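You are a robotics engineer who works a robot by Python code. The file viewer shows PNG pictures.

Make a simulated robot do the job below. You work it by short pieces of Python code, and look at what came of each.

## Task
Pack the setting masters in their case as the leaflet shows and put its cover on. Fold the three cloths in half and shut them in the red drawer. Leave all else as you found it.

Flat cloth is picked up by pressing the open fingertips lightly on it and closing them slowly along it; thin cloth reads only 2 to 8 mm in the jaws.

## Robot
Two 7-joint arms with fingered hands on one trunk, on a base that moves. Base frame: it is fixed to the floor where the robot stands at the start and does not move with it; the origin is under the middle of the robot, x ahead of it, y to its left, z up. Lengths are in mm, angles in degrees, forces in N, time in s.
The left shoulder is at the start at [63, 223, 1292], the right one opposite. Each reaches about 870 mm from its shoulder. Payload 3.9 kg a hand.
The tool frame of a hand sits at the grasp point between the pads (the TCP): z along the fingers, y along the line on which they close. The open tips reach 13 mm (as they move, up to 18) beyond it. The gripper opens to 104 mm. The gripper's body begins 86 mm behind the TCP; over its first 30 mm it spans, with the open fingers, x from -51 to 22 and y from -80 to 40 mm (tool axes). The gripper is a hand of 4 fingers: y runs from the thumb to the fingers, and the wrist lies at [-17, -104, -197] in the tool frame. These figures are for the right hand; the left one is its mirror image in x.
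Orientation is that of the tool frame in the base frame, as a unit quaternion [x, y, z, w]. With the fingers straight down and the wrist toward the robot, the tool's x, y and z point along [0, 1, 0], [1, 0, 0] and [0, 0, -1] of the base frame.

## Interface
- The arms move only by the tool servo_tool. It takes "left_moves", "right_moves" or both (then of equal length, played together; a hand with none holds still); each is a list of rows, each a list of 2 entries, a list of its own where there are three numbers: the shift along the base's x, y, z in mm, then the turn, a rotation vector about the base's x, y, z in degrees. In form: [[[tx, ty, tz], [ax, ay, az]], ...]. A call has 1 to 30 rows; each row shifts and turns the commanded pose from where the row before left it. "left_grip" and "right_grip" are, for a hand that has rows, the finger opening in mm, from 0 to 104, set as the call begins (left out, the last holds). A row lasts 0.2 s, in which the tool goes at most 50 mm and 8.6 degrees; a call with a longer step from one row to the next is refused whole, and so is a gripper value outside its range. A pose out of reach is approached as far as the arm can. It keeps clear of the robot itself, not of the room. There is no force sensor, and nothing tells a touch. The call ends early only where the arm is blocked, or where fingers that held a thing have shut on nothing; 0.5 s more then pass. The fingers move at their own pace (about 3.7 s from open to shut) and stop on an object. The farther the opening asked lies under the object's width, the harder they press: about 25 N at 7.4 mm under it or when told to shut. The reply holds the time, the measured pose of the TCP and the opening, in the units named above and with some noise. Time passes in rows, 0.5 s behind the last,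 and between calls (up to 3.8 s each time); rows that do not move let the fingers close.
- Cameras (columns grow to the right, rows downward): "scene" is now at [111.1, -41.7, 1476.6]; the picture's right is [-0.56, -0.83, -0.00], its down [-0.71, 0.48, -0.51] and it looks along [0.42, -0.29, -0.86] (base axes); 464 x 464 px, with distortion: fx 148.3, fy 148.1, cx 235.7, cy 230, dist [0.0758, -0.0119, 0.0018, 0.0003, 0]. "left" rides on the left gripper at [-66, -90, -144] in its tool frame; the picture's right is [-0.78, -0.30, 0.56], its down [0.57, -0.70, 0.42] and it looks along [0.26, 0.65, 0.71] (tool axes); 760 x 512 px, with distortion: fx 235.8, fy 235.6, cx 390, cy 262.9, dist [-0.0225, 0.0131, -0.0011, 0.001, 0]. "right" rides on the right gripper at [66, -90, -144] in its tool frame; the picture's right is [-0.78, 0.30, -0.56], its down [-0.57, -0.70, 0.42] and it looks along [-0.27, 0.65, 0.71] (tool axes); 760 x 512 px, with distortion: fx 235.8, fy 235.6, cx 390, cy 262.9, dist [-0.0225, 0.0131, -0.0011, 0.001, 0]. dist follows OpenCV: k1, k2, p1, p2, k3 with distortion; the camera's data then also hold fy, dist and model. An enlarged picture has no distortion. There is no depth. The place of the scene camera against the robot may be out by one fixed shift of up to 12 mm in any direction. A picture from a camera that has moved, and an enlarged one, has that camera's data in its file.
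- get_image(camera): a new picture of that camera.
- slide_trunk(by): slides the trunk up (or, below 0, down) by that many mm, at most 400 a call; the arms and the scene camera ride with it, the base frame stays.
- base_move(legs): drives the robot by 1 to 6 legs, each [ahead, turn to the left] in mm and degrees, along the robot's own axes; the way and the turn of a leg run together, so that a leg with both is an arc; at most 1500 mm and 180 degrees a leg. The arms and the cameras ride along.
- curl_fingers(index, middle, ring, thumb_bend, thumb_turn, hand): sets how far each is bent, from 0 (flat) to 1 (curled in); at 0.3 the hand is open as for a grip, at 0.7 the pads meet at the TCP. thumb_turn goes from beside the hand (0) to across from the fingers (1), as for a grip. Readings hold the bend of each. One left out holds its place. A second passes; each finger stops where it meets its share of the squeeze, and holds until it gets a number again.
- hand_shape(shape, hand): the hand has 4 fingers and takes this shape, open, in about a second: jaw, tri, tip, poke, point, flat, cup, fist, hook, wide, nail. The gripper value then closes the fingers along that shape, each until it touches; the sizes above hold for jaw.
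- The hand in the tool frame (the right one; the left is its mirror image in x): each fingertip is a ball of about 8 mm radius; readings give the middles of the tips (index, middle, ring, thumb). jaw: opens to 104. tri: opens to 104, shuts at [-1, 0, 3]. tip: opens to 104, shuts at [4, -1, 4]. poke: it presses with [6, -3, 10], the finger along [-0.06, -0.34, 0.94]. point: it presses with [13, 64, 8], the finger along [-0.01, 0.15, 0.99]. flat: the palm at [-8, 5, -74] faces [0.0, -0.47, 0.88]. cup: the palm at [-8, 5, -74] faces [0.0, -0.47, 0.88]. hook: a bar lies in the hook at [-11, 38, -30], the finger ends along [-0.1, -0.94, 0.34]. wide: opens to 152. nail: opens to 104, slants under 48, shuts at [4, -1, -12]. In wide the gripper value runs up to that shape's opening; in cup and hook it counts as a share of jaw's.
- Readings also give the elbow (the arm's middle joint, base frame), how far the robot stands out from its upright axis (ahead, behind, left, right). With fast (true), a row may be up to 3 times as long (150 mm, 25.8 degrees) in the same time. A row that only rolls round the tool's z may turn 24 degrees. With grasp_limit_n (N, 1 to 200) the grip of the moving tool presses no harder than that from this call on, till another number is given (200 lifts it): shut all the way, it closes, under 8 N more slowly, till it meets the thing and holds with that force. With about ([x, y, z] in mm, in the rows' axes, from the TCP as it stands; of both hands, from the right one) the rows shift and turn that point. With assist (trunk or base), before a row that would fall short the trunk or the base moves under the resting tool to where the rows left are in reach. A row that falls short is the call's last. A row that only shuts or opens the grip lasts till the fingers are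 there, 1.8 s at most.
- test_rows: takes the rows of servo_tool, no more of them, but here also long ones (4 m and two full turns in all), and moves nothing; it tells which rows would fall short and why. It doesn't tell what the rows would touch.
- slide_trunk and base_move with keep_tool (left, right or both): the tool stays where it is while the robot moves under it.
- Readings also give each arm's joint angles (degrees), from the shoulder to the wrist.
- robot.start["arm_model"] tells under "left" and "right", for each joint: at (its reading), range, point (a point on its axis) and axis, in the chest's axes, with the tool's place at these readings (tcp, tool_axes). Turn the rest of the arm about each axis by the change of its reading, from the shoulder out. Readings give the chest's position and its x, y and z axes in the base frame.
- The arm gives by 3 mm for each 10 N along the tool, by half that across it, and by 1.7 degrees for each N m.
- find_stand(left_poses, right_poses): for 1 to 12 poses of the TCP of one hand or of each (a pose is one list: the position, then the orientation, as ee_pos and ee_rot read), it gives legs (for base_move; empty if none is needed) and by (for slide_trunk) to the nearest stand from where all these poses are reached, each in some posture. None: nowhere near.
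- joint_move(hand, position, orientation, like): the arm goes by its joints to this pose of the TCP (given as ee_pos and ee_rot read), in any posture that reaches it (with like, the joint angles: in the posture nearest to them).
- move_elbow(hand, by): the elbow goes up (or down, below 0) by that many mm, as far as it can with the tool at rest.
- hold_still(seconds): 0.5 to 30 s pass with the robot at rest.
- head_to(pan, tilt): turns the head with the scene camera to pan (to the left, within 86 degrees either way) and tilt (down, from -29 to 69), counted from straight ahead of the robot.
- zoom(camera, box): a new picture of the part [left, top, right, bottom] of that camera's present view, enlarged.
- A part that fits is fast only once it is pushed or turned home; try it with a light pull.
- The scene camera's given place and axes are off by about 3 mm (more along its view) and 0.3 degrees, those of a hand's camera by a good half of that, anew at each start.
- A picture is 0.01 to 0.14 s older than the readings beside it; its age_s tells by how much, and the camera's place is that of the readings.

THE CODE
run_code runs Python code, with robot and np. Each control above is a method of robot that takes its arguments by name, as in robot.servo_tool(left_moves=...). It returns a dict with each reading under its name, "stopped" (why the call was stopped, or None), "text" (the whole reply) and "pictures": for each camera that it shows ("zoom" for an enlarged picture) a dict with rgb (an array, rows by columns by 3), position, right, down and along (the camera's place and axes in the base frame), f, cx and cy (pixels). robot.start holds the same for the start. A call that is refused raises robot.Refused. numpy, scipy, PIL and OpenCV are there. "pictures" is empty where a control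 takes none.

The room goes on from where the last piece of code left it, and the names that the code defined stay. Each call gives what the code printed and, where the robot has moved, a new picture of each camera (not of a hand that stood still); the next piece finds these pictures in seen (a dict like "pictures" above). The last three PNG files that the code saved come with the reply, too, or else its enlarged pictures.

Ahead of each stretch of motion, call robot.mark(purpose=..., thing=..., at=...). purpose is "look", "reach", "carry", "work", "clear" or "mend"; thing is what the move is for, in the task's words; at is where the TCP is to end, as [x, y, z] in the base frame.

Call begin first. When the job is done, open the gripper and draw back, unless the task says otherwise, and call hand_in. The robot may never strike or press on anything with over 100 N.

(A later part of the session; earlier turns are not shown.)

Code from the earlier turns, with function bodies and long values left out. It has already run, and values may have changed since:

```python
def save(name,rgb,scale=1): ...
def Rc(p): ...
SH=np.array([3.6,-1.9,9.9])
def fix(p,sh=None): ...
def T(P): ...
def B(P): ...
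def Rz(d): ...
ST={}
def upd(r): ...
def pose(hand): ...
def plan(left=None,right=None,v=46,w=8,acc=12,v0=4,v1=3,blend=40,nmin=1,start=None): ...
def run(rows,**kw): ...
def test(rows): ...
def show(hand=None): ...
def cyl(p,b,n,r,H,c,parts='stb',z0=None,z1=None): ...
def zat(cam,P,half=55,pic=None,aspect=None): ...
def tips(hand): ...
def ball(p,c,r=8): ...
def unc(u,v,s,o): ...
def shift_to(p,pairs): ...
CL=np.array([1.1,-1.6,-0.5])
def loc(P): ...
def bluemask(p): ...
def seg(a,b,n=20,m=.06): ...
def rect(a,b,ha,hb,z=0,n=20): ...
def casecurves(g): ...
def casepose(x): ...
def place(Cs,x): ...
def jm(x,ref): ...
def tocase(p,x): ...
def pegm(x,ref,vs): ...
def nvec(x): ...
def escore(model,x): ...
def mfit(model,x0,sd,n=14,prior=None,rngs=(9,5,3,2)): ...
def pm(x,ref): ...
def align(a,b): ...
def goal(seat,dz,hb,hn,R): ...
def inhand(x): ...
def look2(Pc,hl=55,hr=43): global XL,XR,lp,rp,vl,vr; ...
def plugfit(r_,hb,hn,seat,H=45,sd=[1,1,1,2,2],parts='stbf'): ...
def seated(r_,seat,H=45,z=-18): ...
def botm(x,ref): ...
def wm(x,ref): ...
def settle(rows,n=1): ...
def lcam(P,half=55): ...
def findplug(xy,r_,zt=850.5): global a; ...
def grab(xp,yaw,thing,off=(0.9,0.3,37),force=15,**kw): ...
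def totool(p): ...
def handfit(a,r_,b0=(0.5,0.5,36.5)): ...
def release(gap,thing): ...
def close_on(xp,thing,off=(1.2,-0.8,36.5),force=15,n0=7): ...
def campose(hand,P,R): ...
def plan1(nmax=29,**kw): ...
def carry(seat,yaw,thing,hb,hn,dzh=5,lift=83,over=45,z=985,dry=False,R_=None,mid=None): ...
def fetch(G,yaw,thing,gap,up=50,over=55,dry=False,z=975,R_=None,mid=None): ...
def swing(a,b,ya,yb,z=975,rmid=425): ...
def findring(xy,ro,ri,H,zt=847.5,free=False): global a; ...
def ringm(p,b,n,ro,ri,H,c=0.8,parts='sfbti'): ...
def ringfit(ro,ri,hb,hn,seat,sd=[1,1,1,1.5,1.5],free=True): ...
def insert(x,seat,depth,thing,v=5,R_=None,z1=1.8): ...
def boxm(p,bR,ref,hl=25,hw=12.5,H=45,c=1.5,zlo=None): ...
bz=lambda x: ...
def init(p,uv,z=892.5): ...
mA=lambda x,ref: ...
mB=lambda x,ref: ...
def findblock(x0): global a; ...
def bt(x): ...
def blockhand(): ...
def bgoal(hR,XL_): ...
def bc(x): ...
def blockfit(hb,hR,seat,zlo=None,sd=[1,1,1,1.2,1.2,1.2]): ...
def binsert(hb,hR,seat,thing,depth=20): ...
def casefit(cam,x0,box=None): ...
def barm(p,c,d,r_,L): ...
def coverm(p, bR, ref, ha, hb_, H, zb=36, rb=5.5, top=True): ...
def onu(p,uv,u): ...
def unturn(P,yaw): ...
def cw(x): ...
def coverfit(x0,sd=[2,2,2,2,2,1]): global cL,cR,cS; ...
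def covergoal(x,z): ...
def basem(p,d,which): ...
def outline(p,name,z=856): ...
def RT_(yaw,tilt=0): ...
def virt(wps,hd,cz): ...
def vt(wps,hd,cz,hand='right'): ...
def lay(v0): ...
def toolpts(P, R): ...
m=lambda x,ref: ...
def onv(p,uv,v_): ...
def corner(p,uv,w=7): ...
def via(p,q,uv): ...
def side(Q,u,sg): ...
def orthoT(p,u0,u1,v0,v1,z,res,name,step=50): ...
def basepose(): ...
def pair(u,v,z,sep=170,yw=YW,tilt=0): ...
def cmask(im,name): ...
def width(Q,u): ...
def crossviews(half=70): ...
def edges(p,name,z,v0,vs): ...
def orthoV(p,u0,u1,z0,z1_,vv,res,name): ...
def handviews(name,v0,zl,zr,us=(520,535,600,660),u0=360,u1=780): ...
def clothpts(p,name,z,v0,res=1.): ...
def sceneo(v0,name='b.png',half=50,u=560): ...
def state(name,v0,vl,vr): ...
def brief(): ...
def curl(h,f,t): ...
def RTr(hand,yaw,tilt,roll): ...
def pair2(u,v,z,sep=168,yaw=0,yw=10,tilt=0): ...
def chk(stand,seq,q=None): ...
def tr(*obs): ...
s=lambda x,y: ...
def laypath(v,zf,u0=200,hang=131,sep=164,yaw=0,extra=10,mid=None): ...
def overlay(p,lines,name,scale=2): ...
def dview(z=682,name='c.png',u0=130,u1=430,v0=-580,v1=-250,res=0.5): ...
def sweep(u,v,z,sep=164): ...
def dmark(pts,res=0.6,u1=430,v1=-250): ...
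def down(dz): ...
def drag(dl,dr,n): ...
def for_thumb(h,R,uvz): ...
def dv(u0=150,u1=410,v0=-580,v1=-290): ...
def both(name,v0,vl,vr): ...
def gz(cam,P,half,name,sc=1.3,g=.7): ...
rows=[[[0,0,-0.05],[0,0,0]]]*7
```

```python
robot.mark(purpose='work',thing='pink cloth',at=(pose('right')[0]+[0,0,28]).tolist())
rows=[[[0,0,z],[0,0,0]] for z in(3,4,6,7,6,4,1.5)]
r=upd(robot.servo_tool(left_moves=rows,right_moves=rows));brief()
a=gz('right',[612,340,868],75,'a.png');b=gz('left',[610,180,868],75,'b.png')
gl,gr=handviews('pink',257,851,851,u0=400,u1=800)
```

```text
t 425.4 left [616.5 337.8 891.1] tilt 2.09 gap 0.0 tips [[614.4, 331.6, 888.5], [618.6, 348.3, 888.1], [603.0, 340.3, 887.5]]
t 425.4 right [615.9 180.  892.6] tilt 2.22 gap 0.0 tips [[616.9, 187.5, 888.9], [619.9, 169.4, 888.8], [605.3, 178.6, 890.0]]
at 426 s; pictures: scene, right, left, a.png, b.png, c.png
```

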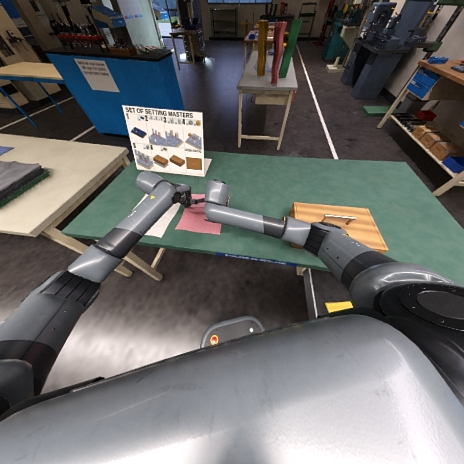

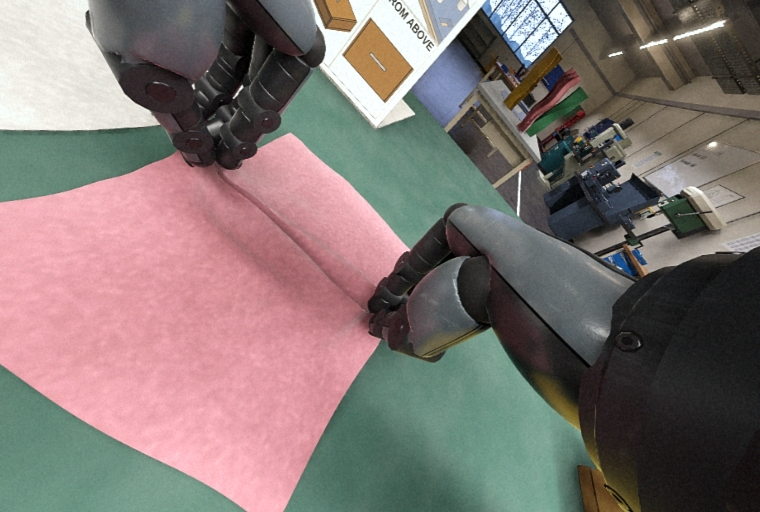

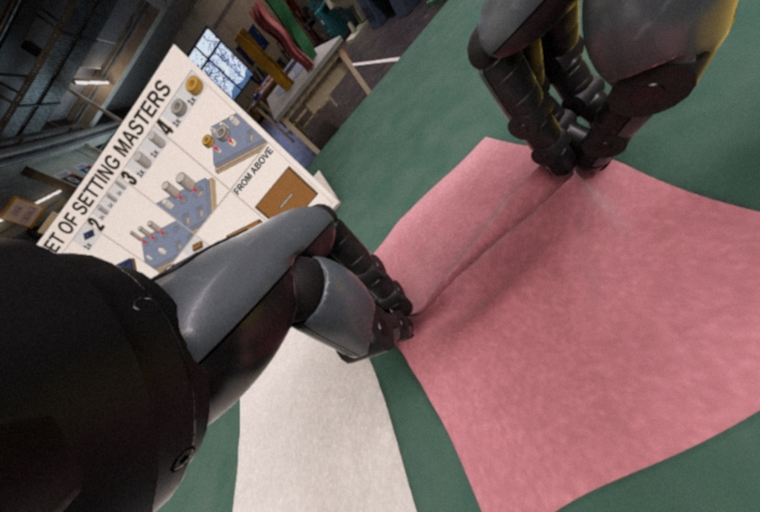

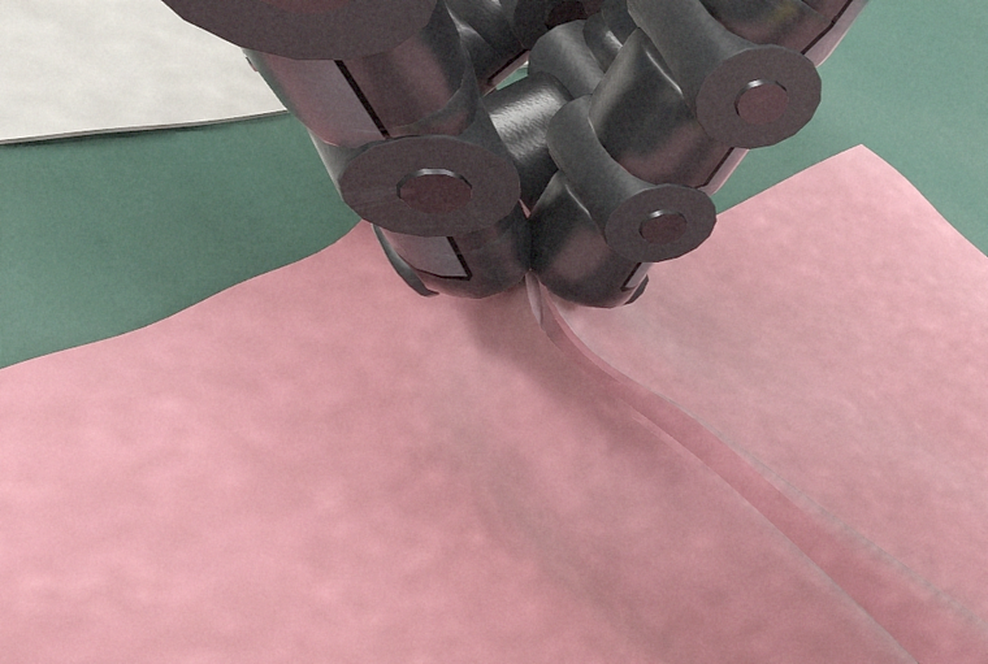

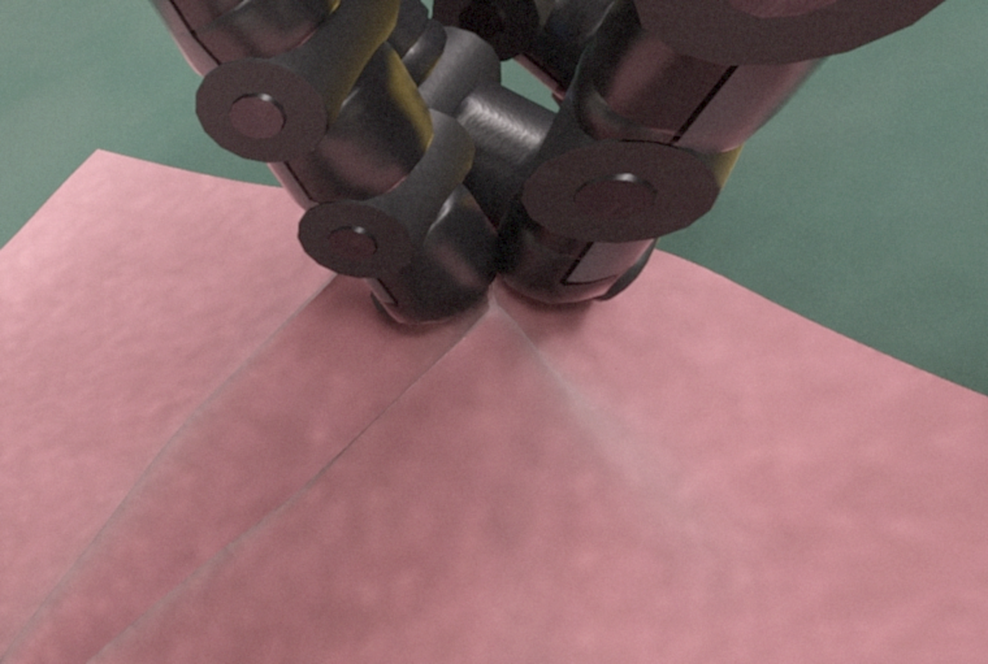

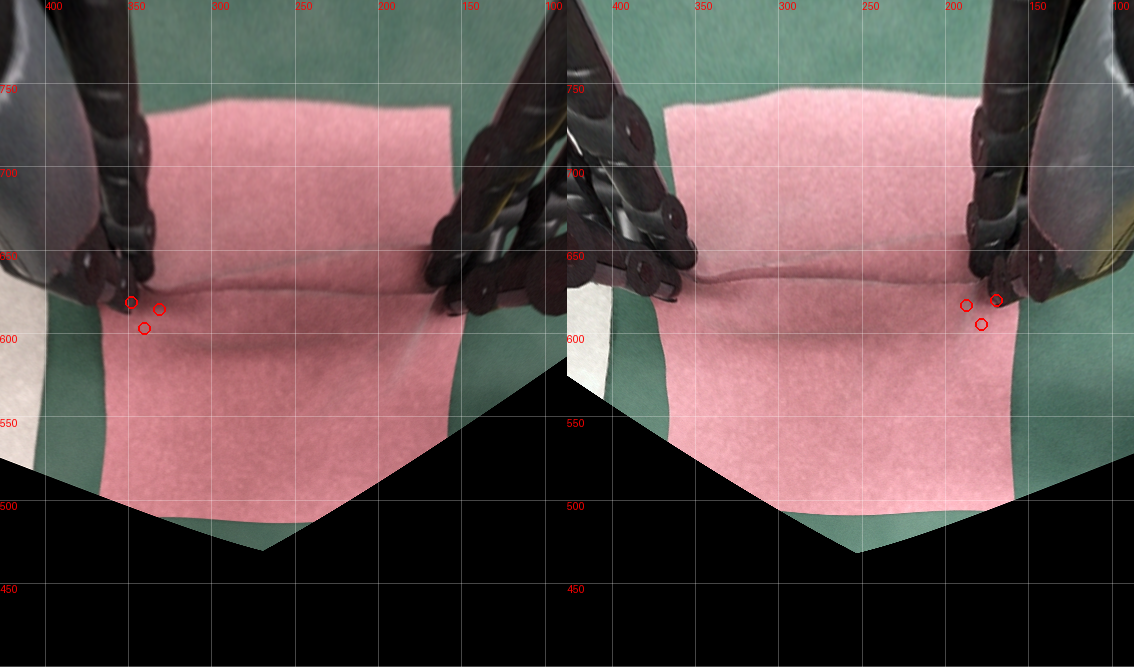

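```python
L2,R2=pair2(606,256,1010,159);L3,R3=pair2(500,190,1022,159,16)
robot.mark(purpose='work',thing='pink cloth',at=R3[0].tolist())
rows=plan(left=[(*L2,30),L3],right=[(*R2,30),R3],v=24,acc=5,v0=3,v1=3,w=5)
test(rows);r=run(settle(rows,2));brief()
zs=zat('scene',B([500,190,950]),50);save('b.png',zs['rgb'],1.5)
a=zat('right',B([490,220,950]),200);b=zat('left',B([510,160,950]),200);save('a.png',np.concatenate([a['rgb'],b['rgb']],1))
```

```text
15 rows: every row is in reach
left fingertips at the last pose, as now bent (base frame): [[435.0, 326.0, 1019.0], [432.0, 344.0, 1019.0], [428.0, 361.0, 1021.0], [421.0, 330.0, 1019.0]]
right fingertips at the last pose, as now bent (base frame): [[497.0, 195.0, 1019.0], [508.0, 180.0, 1019.0], [516.0, 164.0, 1022.0], [491.0, 182.0, 1021.0]]
t 429.4 left [ 478.   266.5 1021. ] tilt -0.20 gap 0.0 tips [[479.0, 259.9, 1018.2], [477.1, 277.0, 1017.6], [464.1, 265.1, 1017.9]]
t 429.4 right [ 521.9  113.4 1022. ] tilt -0.26 gap 0.0 tips [[518.0, 120.1, 1018.7], [528.5, 104.4, 1017.8], [514.6, 107.5, 1019.2]]
at 432 s; pictures: scene, right, left, b.png, a.png
```

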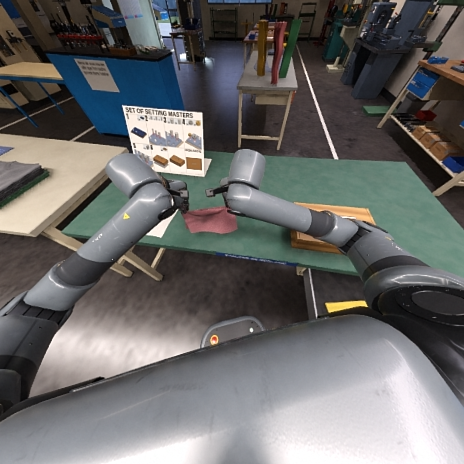

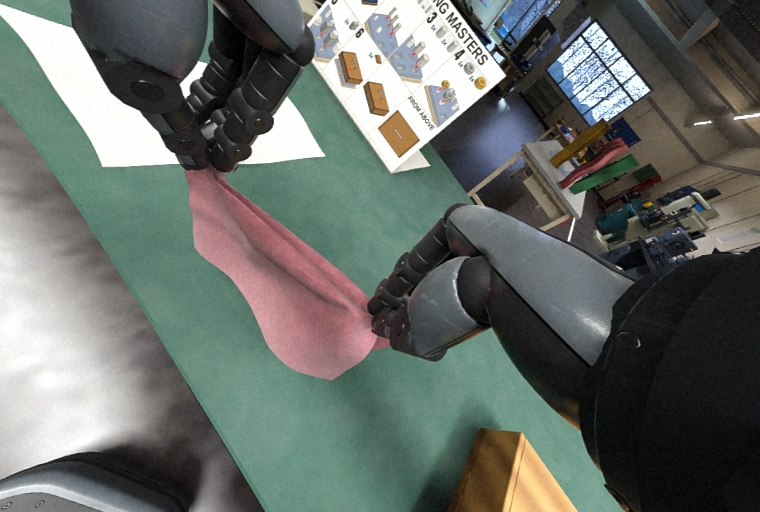

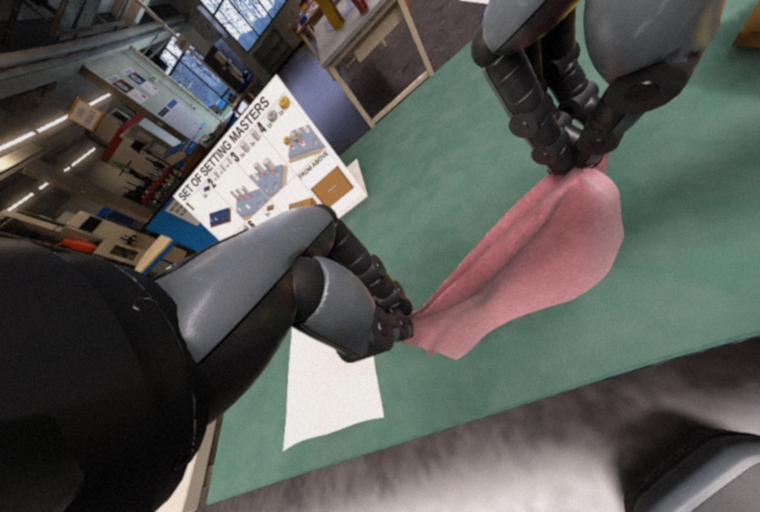

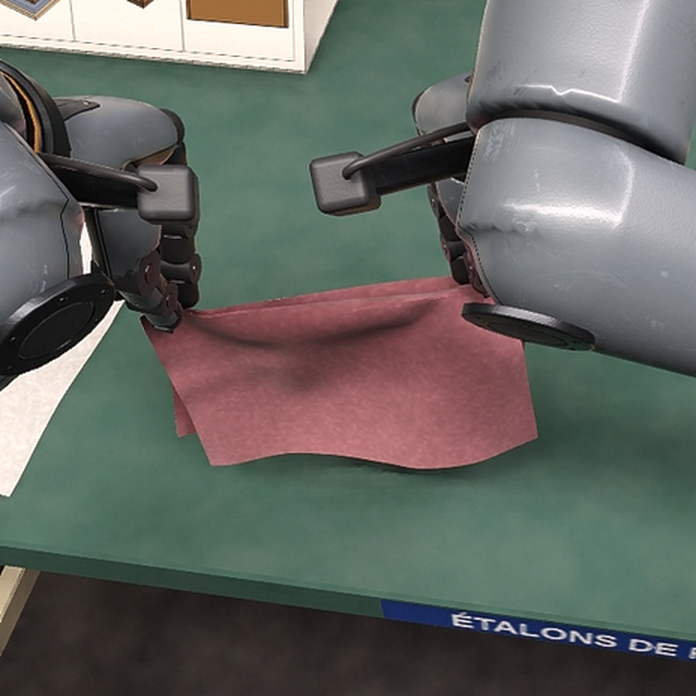

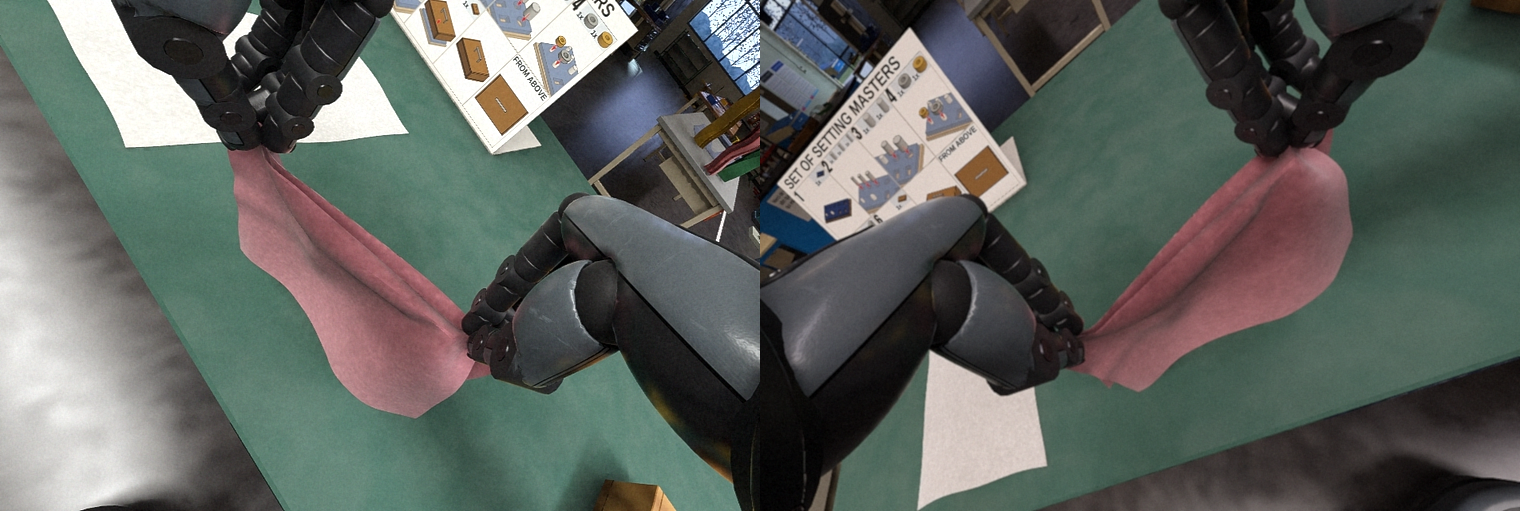

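```python
zf=fix(zs,Rz(ST['robot x, y, heading'][2])@SH);bf=fix(b,pose('left')[1]@CL)
print('nearL',tr((zf,s(212,466)),(a,(240,252)),(bf,(1141-760,391))))
print('farL',tr((zf,s(178,436)),(bf,(1110-760,389))))
print('nearR',tr((zf,s(538,438)),(a,(417,417)),(bf,(1352-760,232))))
a2=gz('right',[490,220,930],130,'a.png',1.2);b2=gz('left',[505,170,930],150,'b.png',1.2)
```

```text
nearL (array([462. , 273.4, 881.9]), [1.6, 1.7, 1.5])
farL (array([466.2, 291.8, 905.1]), [0.0, 0.0])
nearR (array([501. ,  77. , 902.5]), [0.9, 0.9, 1.0])
at 432 s; pictures: a.png, b.png
```

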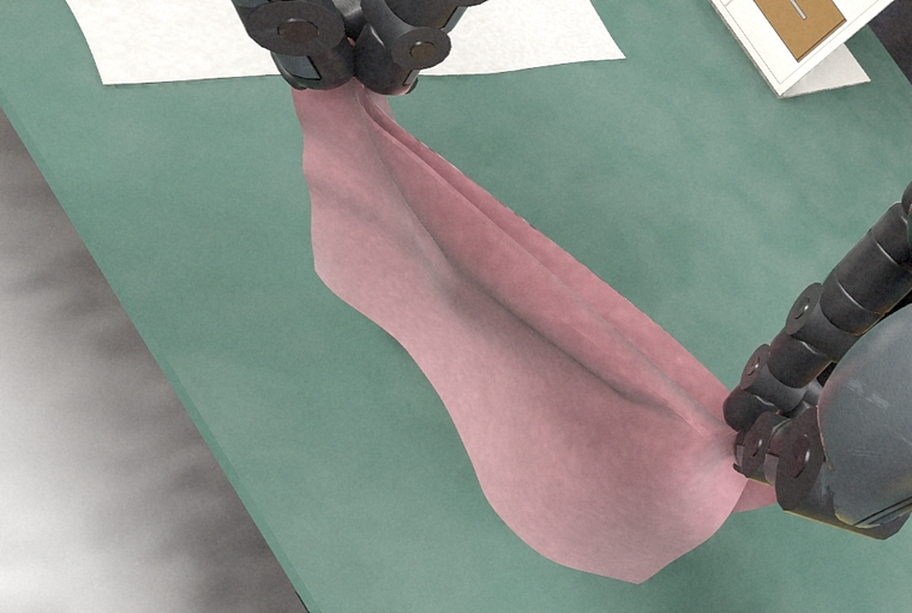

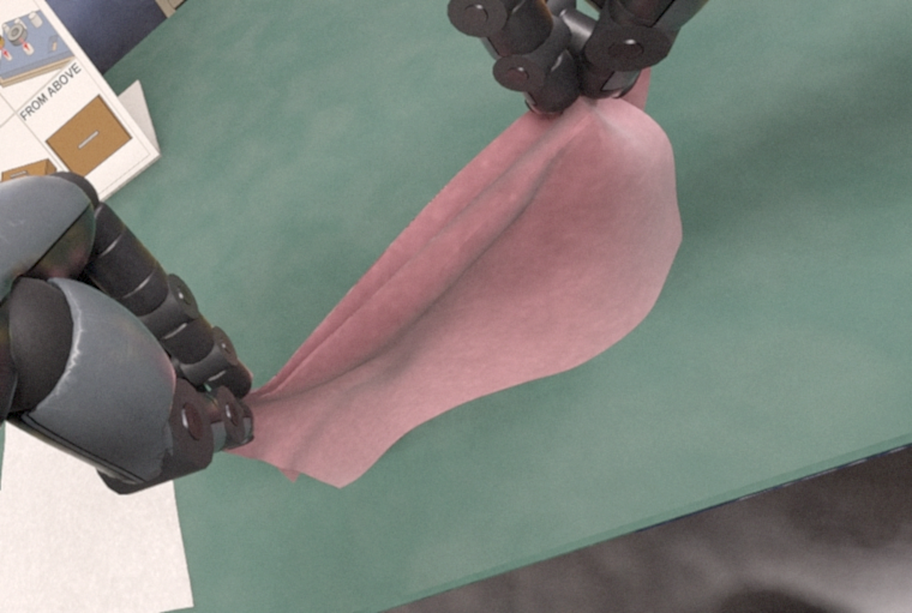

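```python
robot.mark(purpose='carry',thing='pink cloth',at=B([330,-520,699]).tolist())
r=upd(robot.base_move(legs=[[-108,0],[0,-66]]));brief();print(basepose())
zs=zat('scene',B([280,-430,800]),70);save('b.png',zs['rgb'],1.5)
wl,wr=laypath(-440,685,u0=198,hang=140,sep=159,extra=4)
rows=plan(left=wl,right=wr,v=26,acc=6,w=6);test(rows)
```

```text
t 436.9 left [ 341.4 -358.7 1021.4] tilt -0.22 gap 0.8 tips [[336.3, -365.2, 1017.7], [352.1, -355.7, 1018.1], [339.5, -353.7, 1021.6]]
t 436.9 right [ 219.8 -461.4 1022.5] tilt -0.26 gap 0.0 tips [[219.8, -453.0, 1021.4], [217.0, -473.3, 1017.3], [211.1, -459.9, 1021.7]]
[-92.7 -38.7 -45.2]
20 rows: every row is in reach
left fingertips at the last pose, as now bent (base frame): [[384.0, -316.0, 695.0], [383.0, -298.0, 695.0], [385.0, -279.0, 698.0], [373.0, -308.0, 697.0]]
right fingertips at the last pose, as now bent (base frame): [[396.0, -461.0, 699.0], [411.0, -474.0, 695.0], [412.0, -493.0, 699.0], [396.0, -472.0, 699.0]]
at 440 s; pictures: scene, right, left, b.png
```

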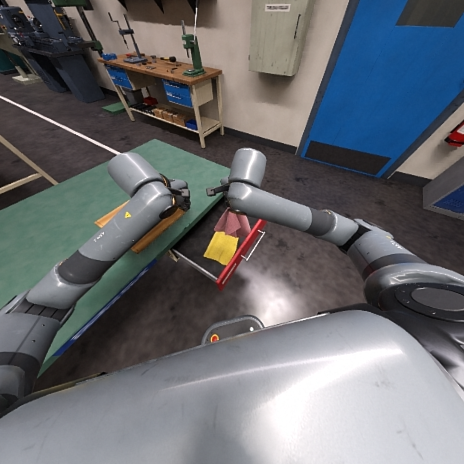

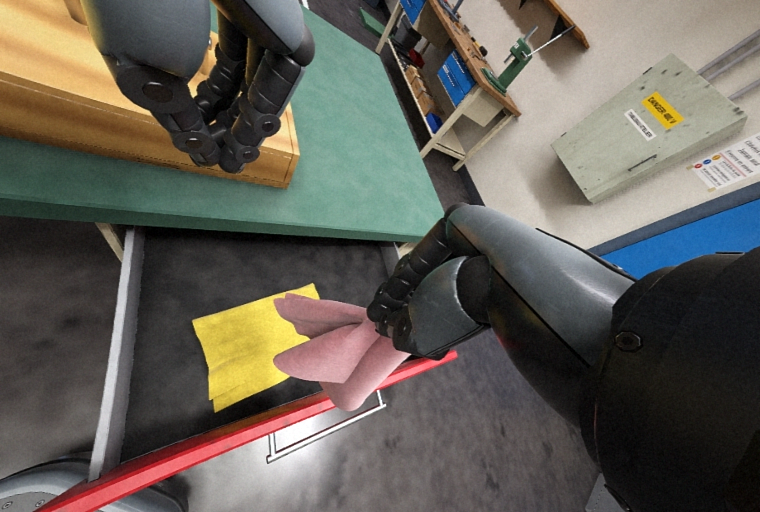

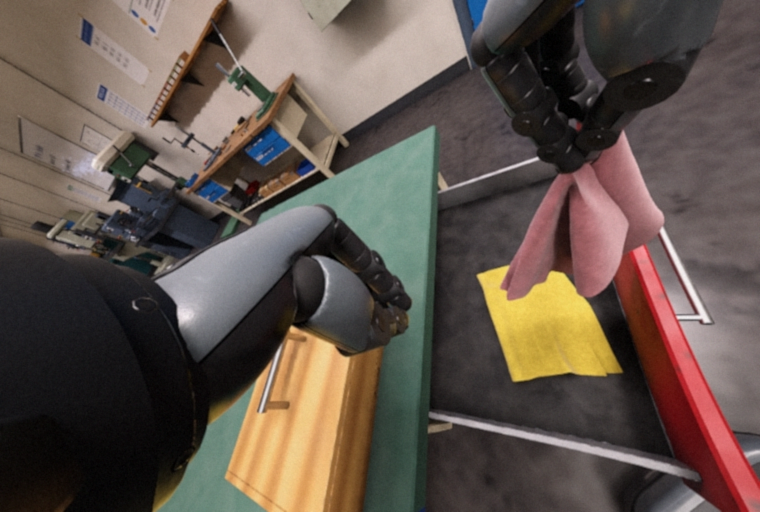

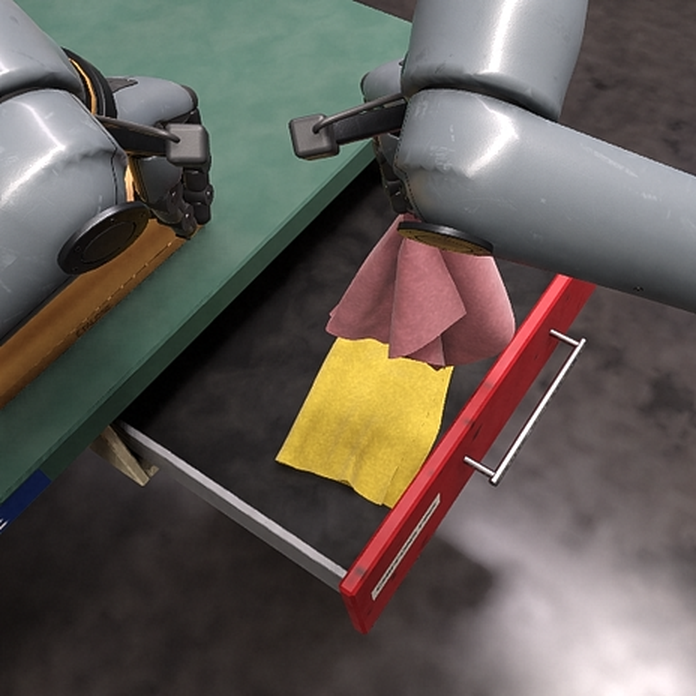

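```python
zs=zat('scene',B([220,-462,900]),38);save('a.png',np.clip(255*(zs['rgb']/255.)**.7,0,255).astype('uint8'),2)
zl=gz('left',[220,-462,920],110,'b.png',1.6);zr=gz('right',[215,-450,900],85,'c.png',1.6)
print(zs['rgb'].shape,zl['rgb'].shape,zr['rgb'].shape,ST['right_bend'],ST['right_fingertips'])
```

```text
(464, 464, 3) (511, 760, 3) (511, 760, 3) [0.73, 0.7, 0.72, 0.68, 1.0] [[6.4, -5.4, 1.1], [-11.0, 5.5, 5.2], [-29.3, -0.8, 1.2], [-4.4, -7.6, 0.8]]
at 443 s; pictures: a.png, b.png, c.png
```

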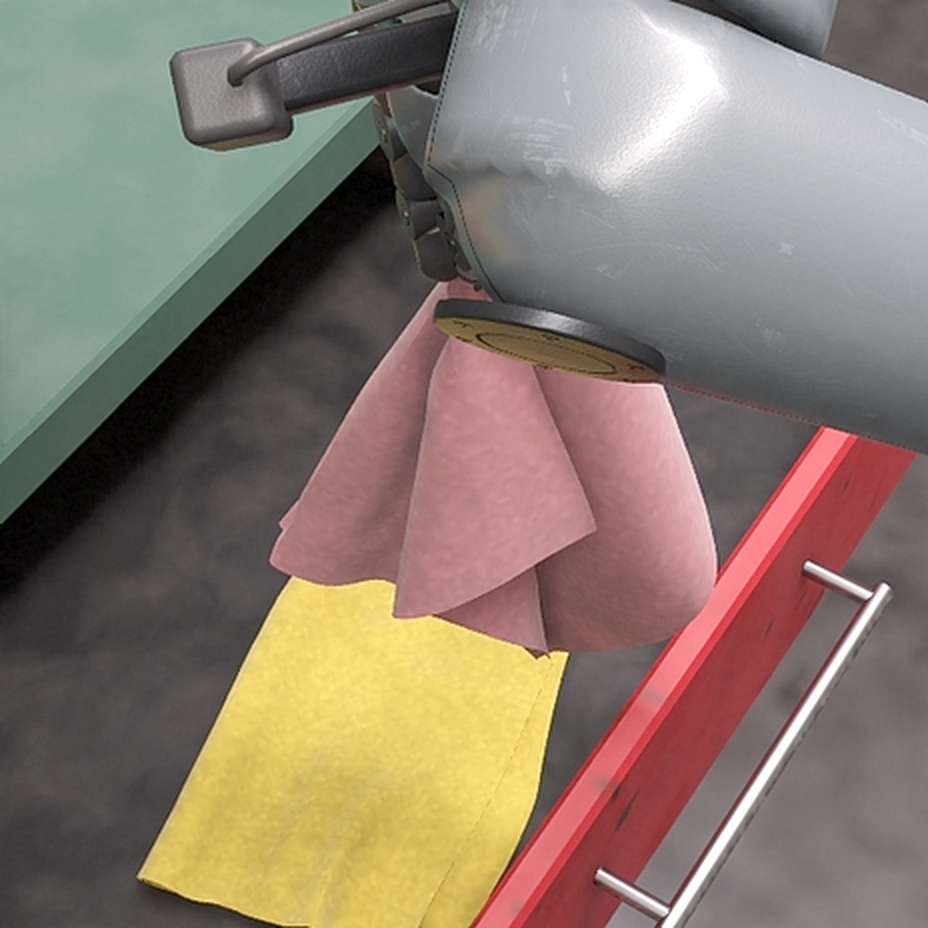

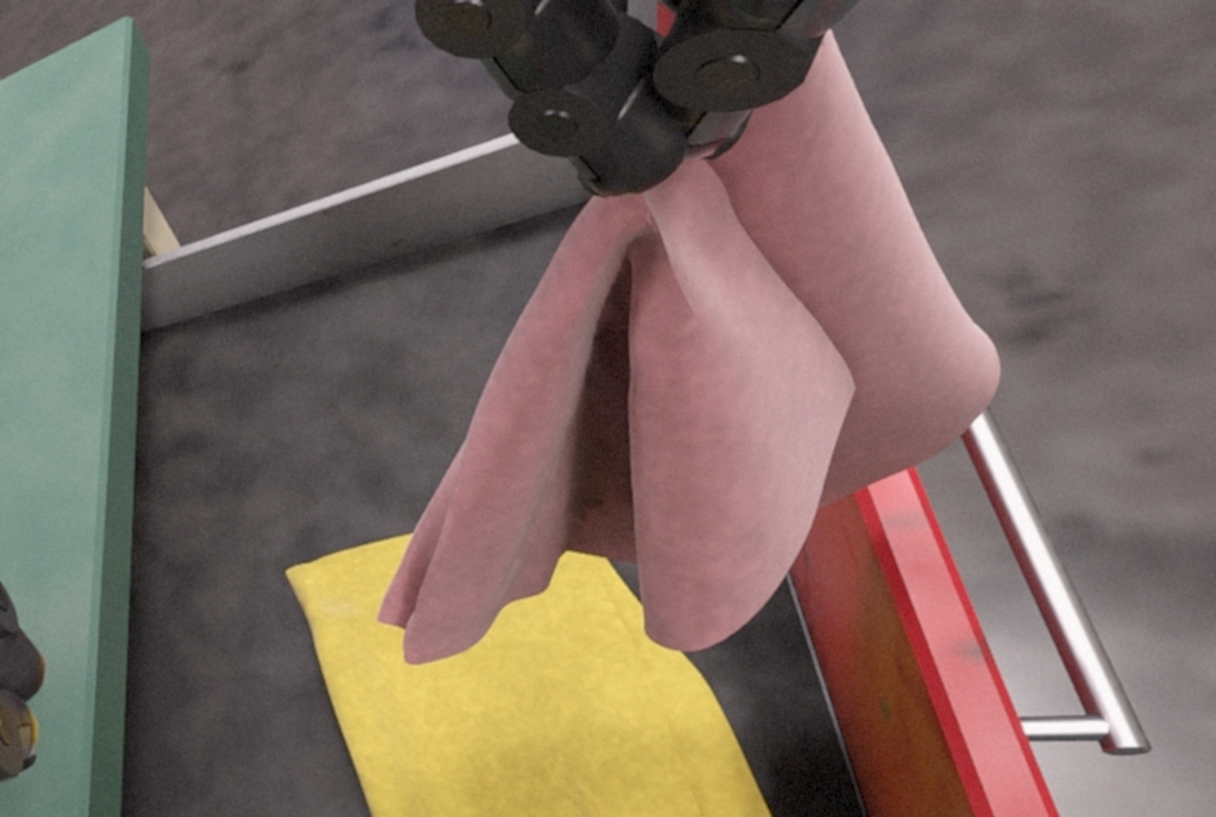

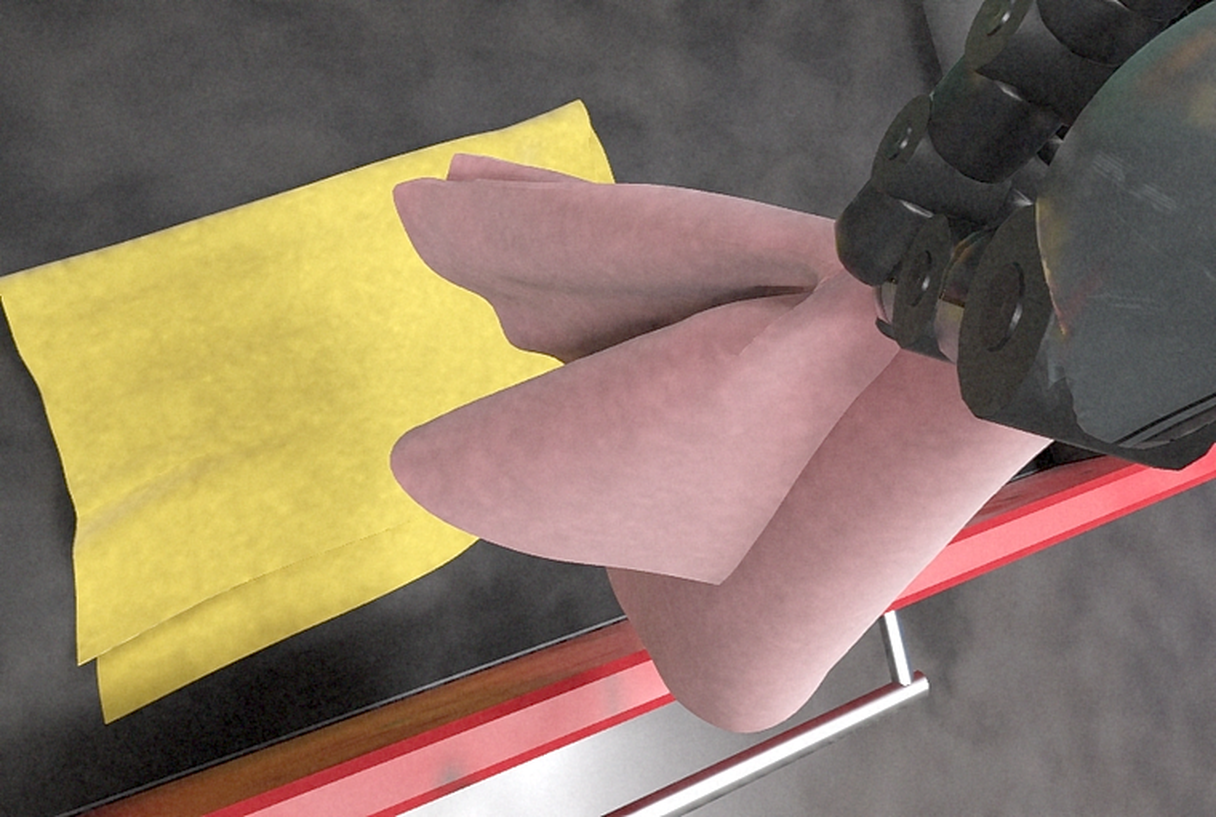

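```python
import inspect
brief();show()
ps=robot.get_image(camera='scene')['pictures']['scene'];pl=robot.get_image(camera='left')['pictures']['left'];pr=robot.get_image(camera='right')['pictures']['right']
zs=gz('scene',[230,-450,900],45,'a.png',1.6)
save('b.png',pl['rgb'],1.5);save('c.png',pr['rgb'],1.5)
print(zs['rgb'].shape)
```

```text
t 436.9 left [ 341.4 -358.7 1021.4] tilt -0.22 gap 0.8 tips [[336.3, -365.2, 1017.7], [352.1, -355.7, 1018.1], [339.5, -353.7, 1021.6]]
t 436.9 right [ 219.8 -461.4 1022.5] tilt -0.26 gap 0.0 tips [[219.8, -453.0, 1021.4], [217.0, -473.3, 1017.3], [211.1, -459.9, 1021.7]]
left [ 389.6 -305.7 1021.4] yaw -52.1 z-axis [-0.4 -0. ] gap 0.8 q [35.2, 39.7, -35.4, 127.2, 33.3, -93.2, 46.3] elbow [346.0, 93.1, 1046.8]
right [ 284.1 -424.8 1022.5] yaw -31.6 z-axis [-0.2  0.1] gap 0.0 q [39.5, 43.2, -42.2, 129.8, 31.2, -97.5, 61.9] elbow [-98.2, -519.9, 1067.9]
base [-87.1, -52.9, -36.9] chest [-86.1, -51.7, 1215.6] t 436.9
(464, 464, 3)
at 443 s; pictures: a.png, b.png, c.png
```

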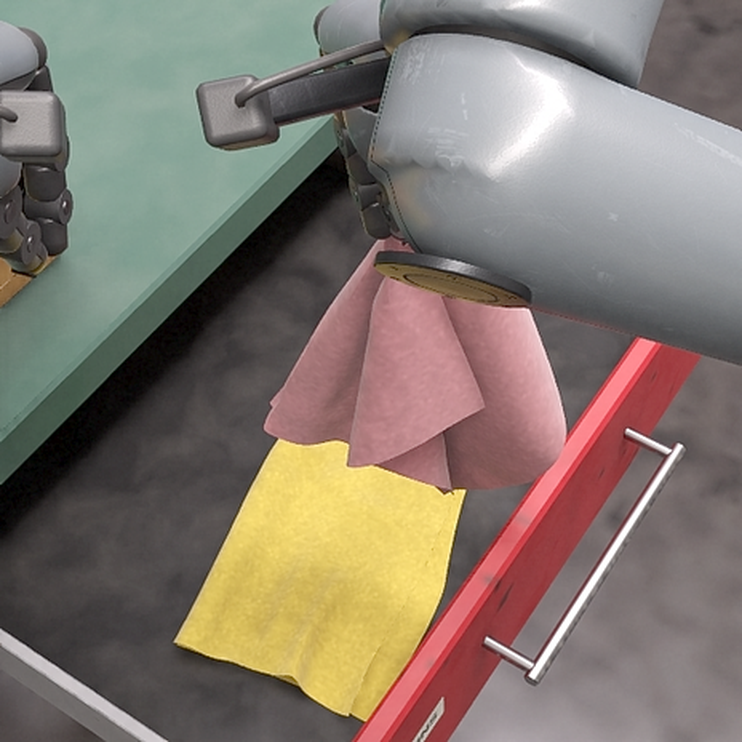

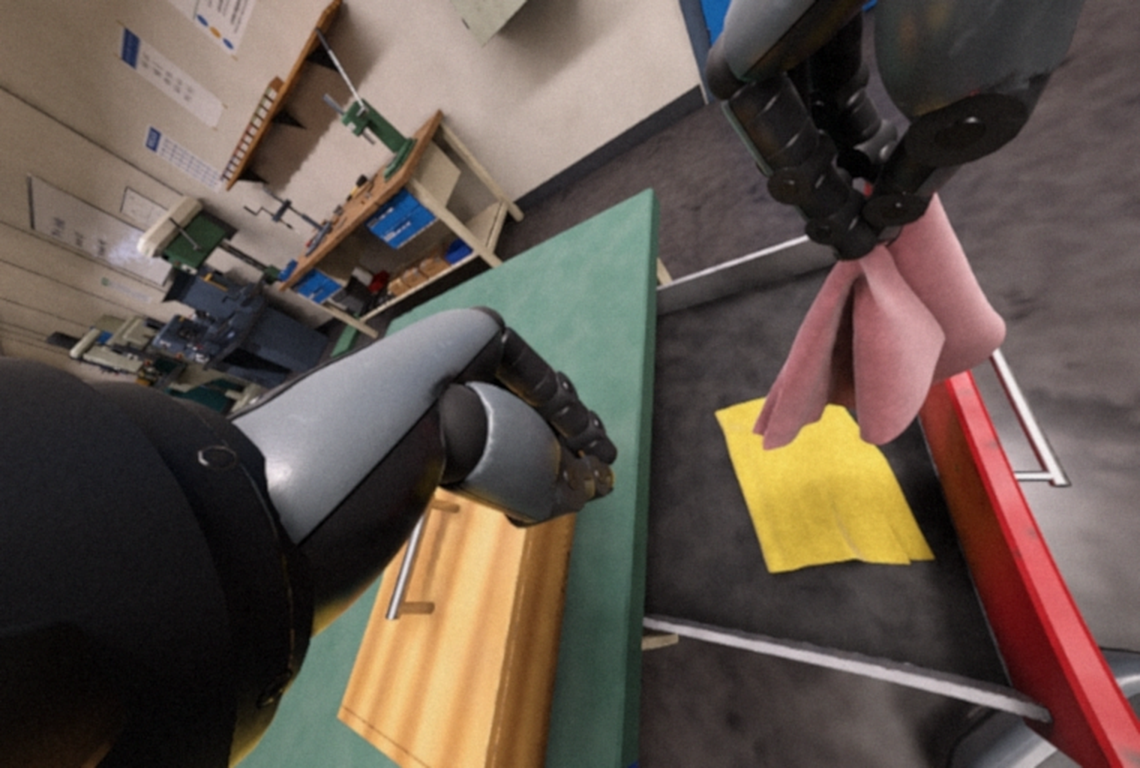

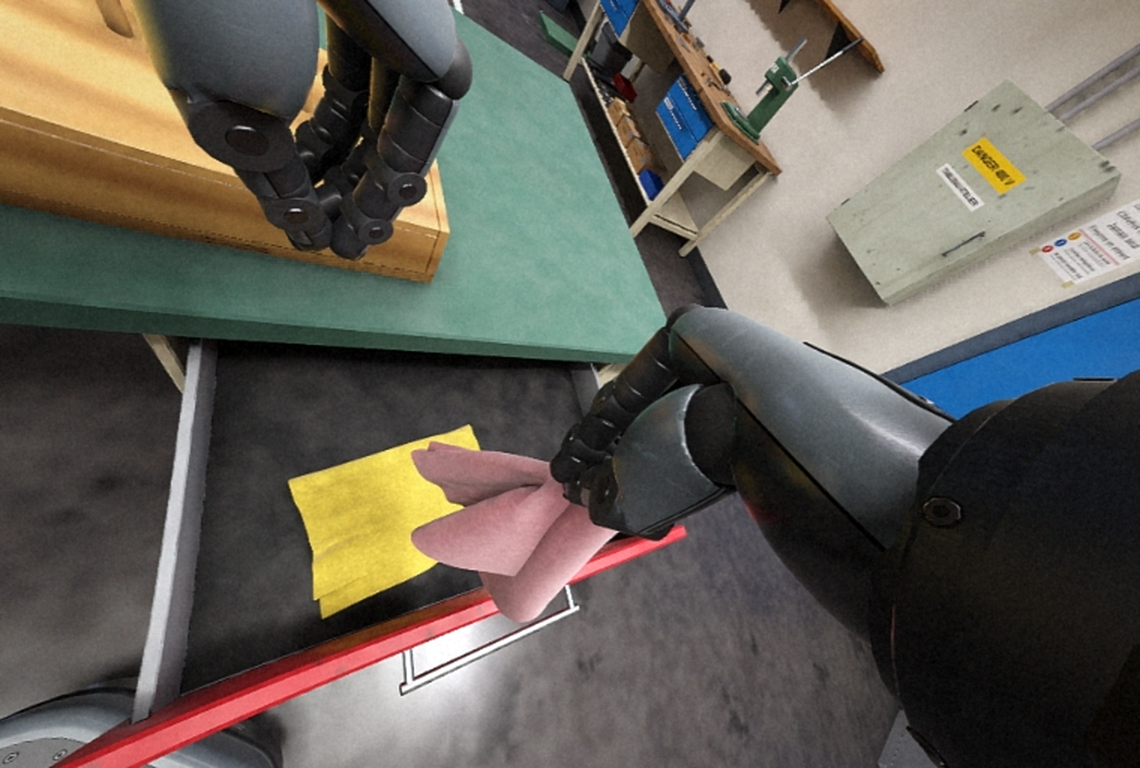

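```python
zs=gz('scene',[215,-450,880],30,'a.png',2,g=.9)
zl=gz('left',[215,-450,880],105,'b.png',1.6,g=.9)
zr=gz('right',[215,-450,880],95,'c.png',1.6,g=.9)
print(zs['rgb'].shape,zl['rgb'].shape,zr['rgb'].shape)
```

```text
(464, 464, 3) (511, 760, 3) (511, 760, 3)
at 443 s; pictures: a.png, b.png, c.png
```

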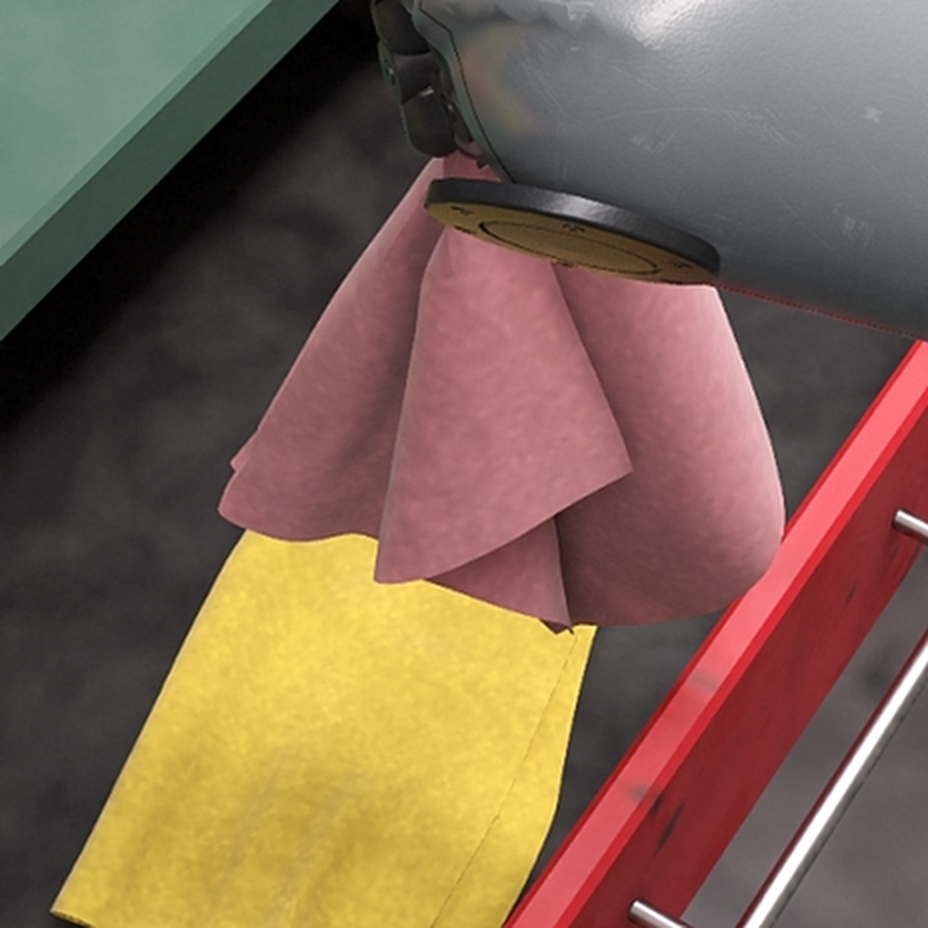

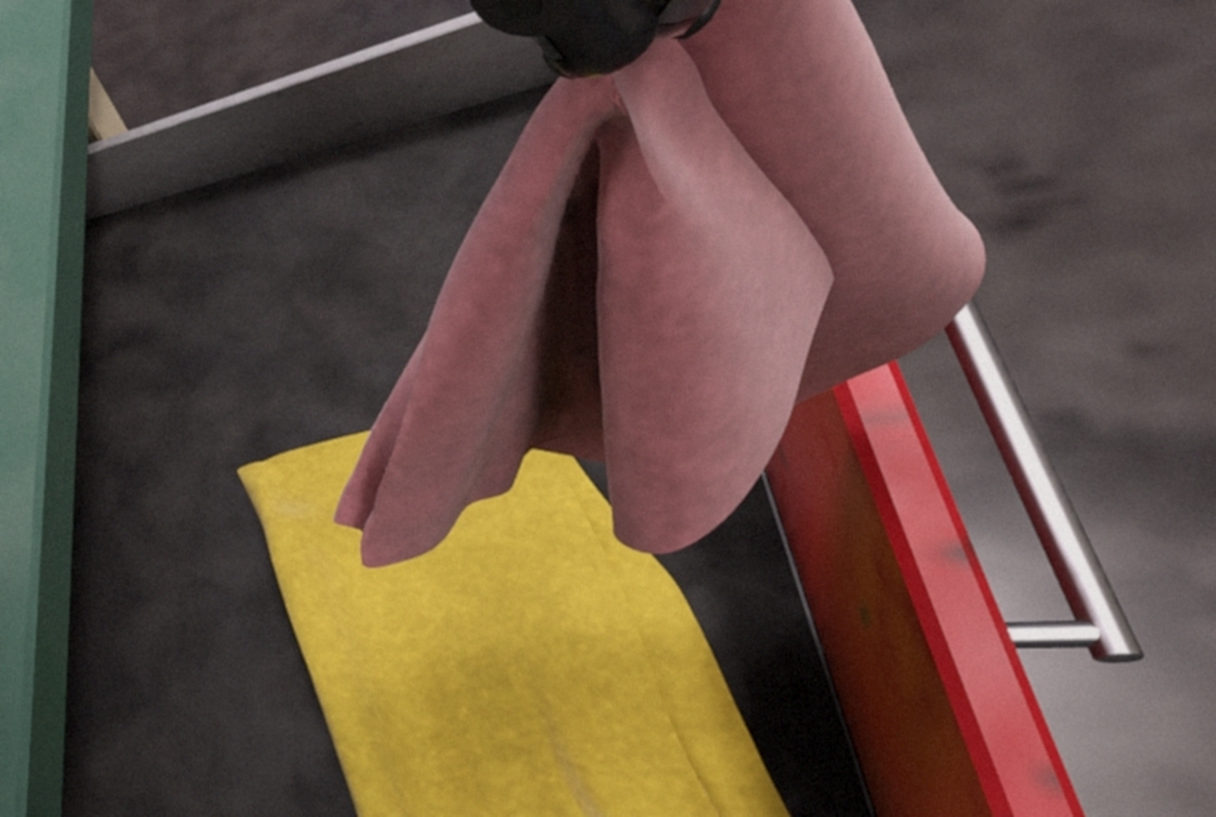

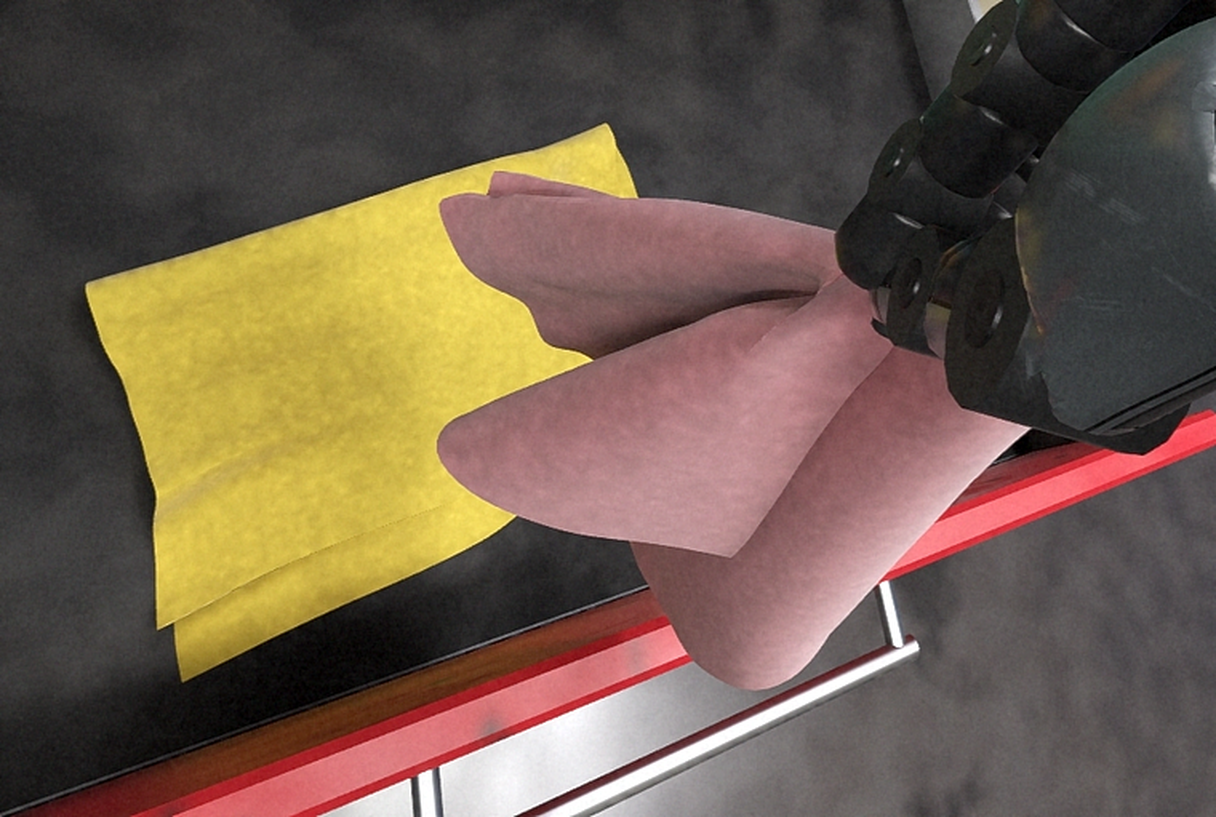

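```python
fs=fix(zs,Rz(ST['robot x, y, heading'][2])@SH);fl=fix(zl,pose('left')[1]@CL);fr=zr
Ppin=T(tips('right'))[[0,3]].mean(0);Ppin[2]-=6
def t3(s,l,r):
    obs=[]
    if s: obs.append((fs,(s[0]/2,s[1]/2)))
    if l: obs.append((fl,(l[0]/1.6,l[1]/1.6)))
    if r: obs.append((fr,(r[0]/1.6,r[1]/1.6)))
    X,e=tr(*obs);return X,e,round(np.linalg.norm(X-Ppin),1)
print(Ppin)
print('A',t3((632,470),(833,280),(733,557)))
print('lobe2 tip',t3((377,581),(640,550),(438,440)))
print('lobe1 tip',t3((219,511),(366,565),(441,202)))
print('small',t3((231,464),(335,521),(495,172)))
print('big',t3((775,560),(982,275),(765,689)))
print('lobe1 edge',t3((310,541),(465,507),(518,300)))
print('lobe1 edge2',t3((362,535),(510,490),(548,345)))
print('cams',T(fs['position']),T(fl['position']),T(fr['position']))
```

```text
[ 215.5 -456.4 1015.6]
A (array([ 171.1, -468.4,  900.7]), [3.1, 2.8, 0.4], np.float64(123.7))
lobe2 tip (array([ 217. , -408. ,  885.1]), [3.2, 2.4, 1.1], np.float64(139.2))
lobe1 tip (array([ 285.1, -419.7,  852.8]), [2.5, 2.8, 0.4], np.float64(180.8))
small (array([ 293.4, -436.3,  851.1]), [2.6, 2.8, 0.2], np.float64(183.1))
big (array([ 133.2, -487.2,  861. ]), [4.3, 4.4, 0.7], np.float64(177.8))
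lobe1 edge (array([ 256.9, -436.7,  844.2]), [4.7, 0.6, 4.1], np.float64(177.4))
lobe1 edge2 (array([ 242.5, -441.8,  849.4]), [2.9, 2.4, 5.1], np.float64(169.0))
cams [ -13.3 -144.4 1417.5] [ 242.  -312.2 1166.3] [ 194.2 -353.6 1166.3]
at 443 s; pictures: none, as the robot has not moved
```

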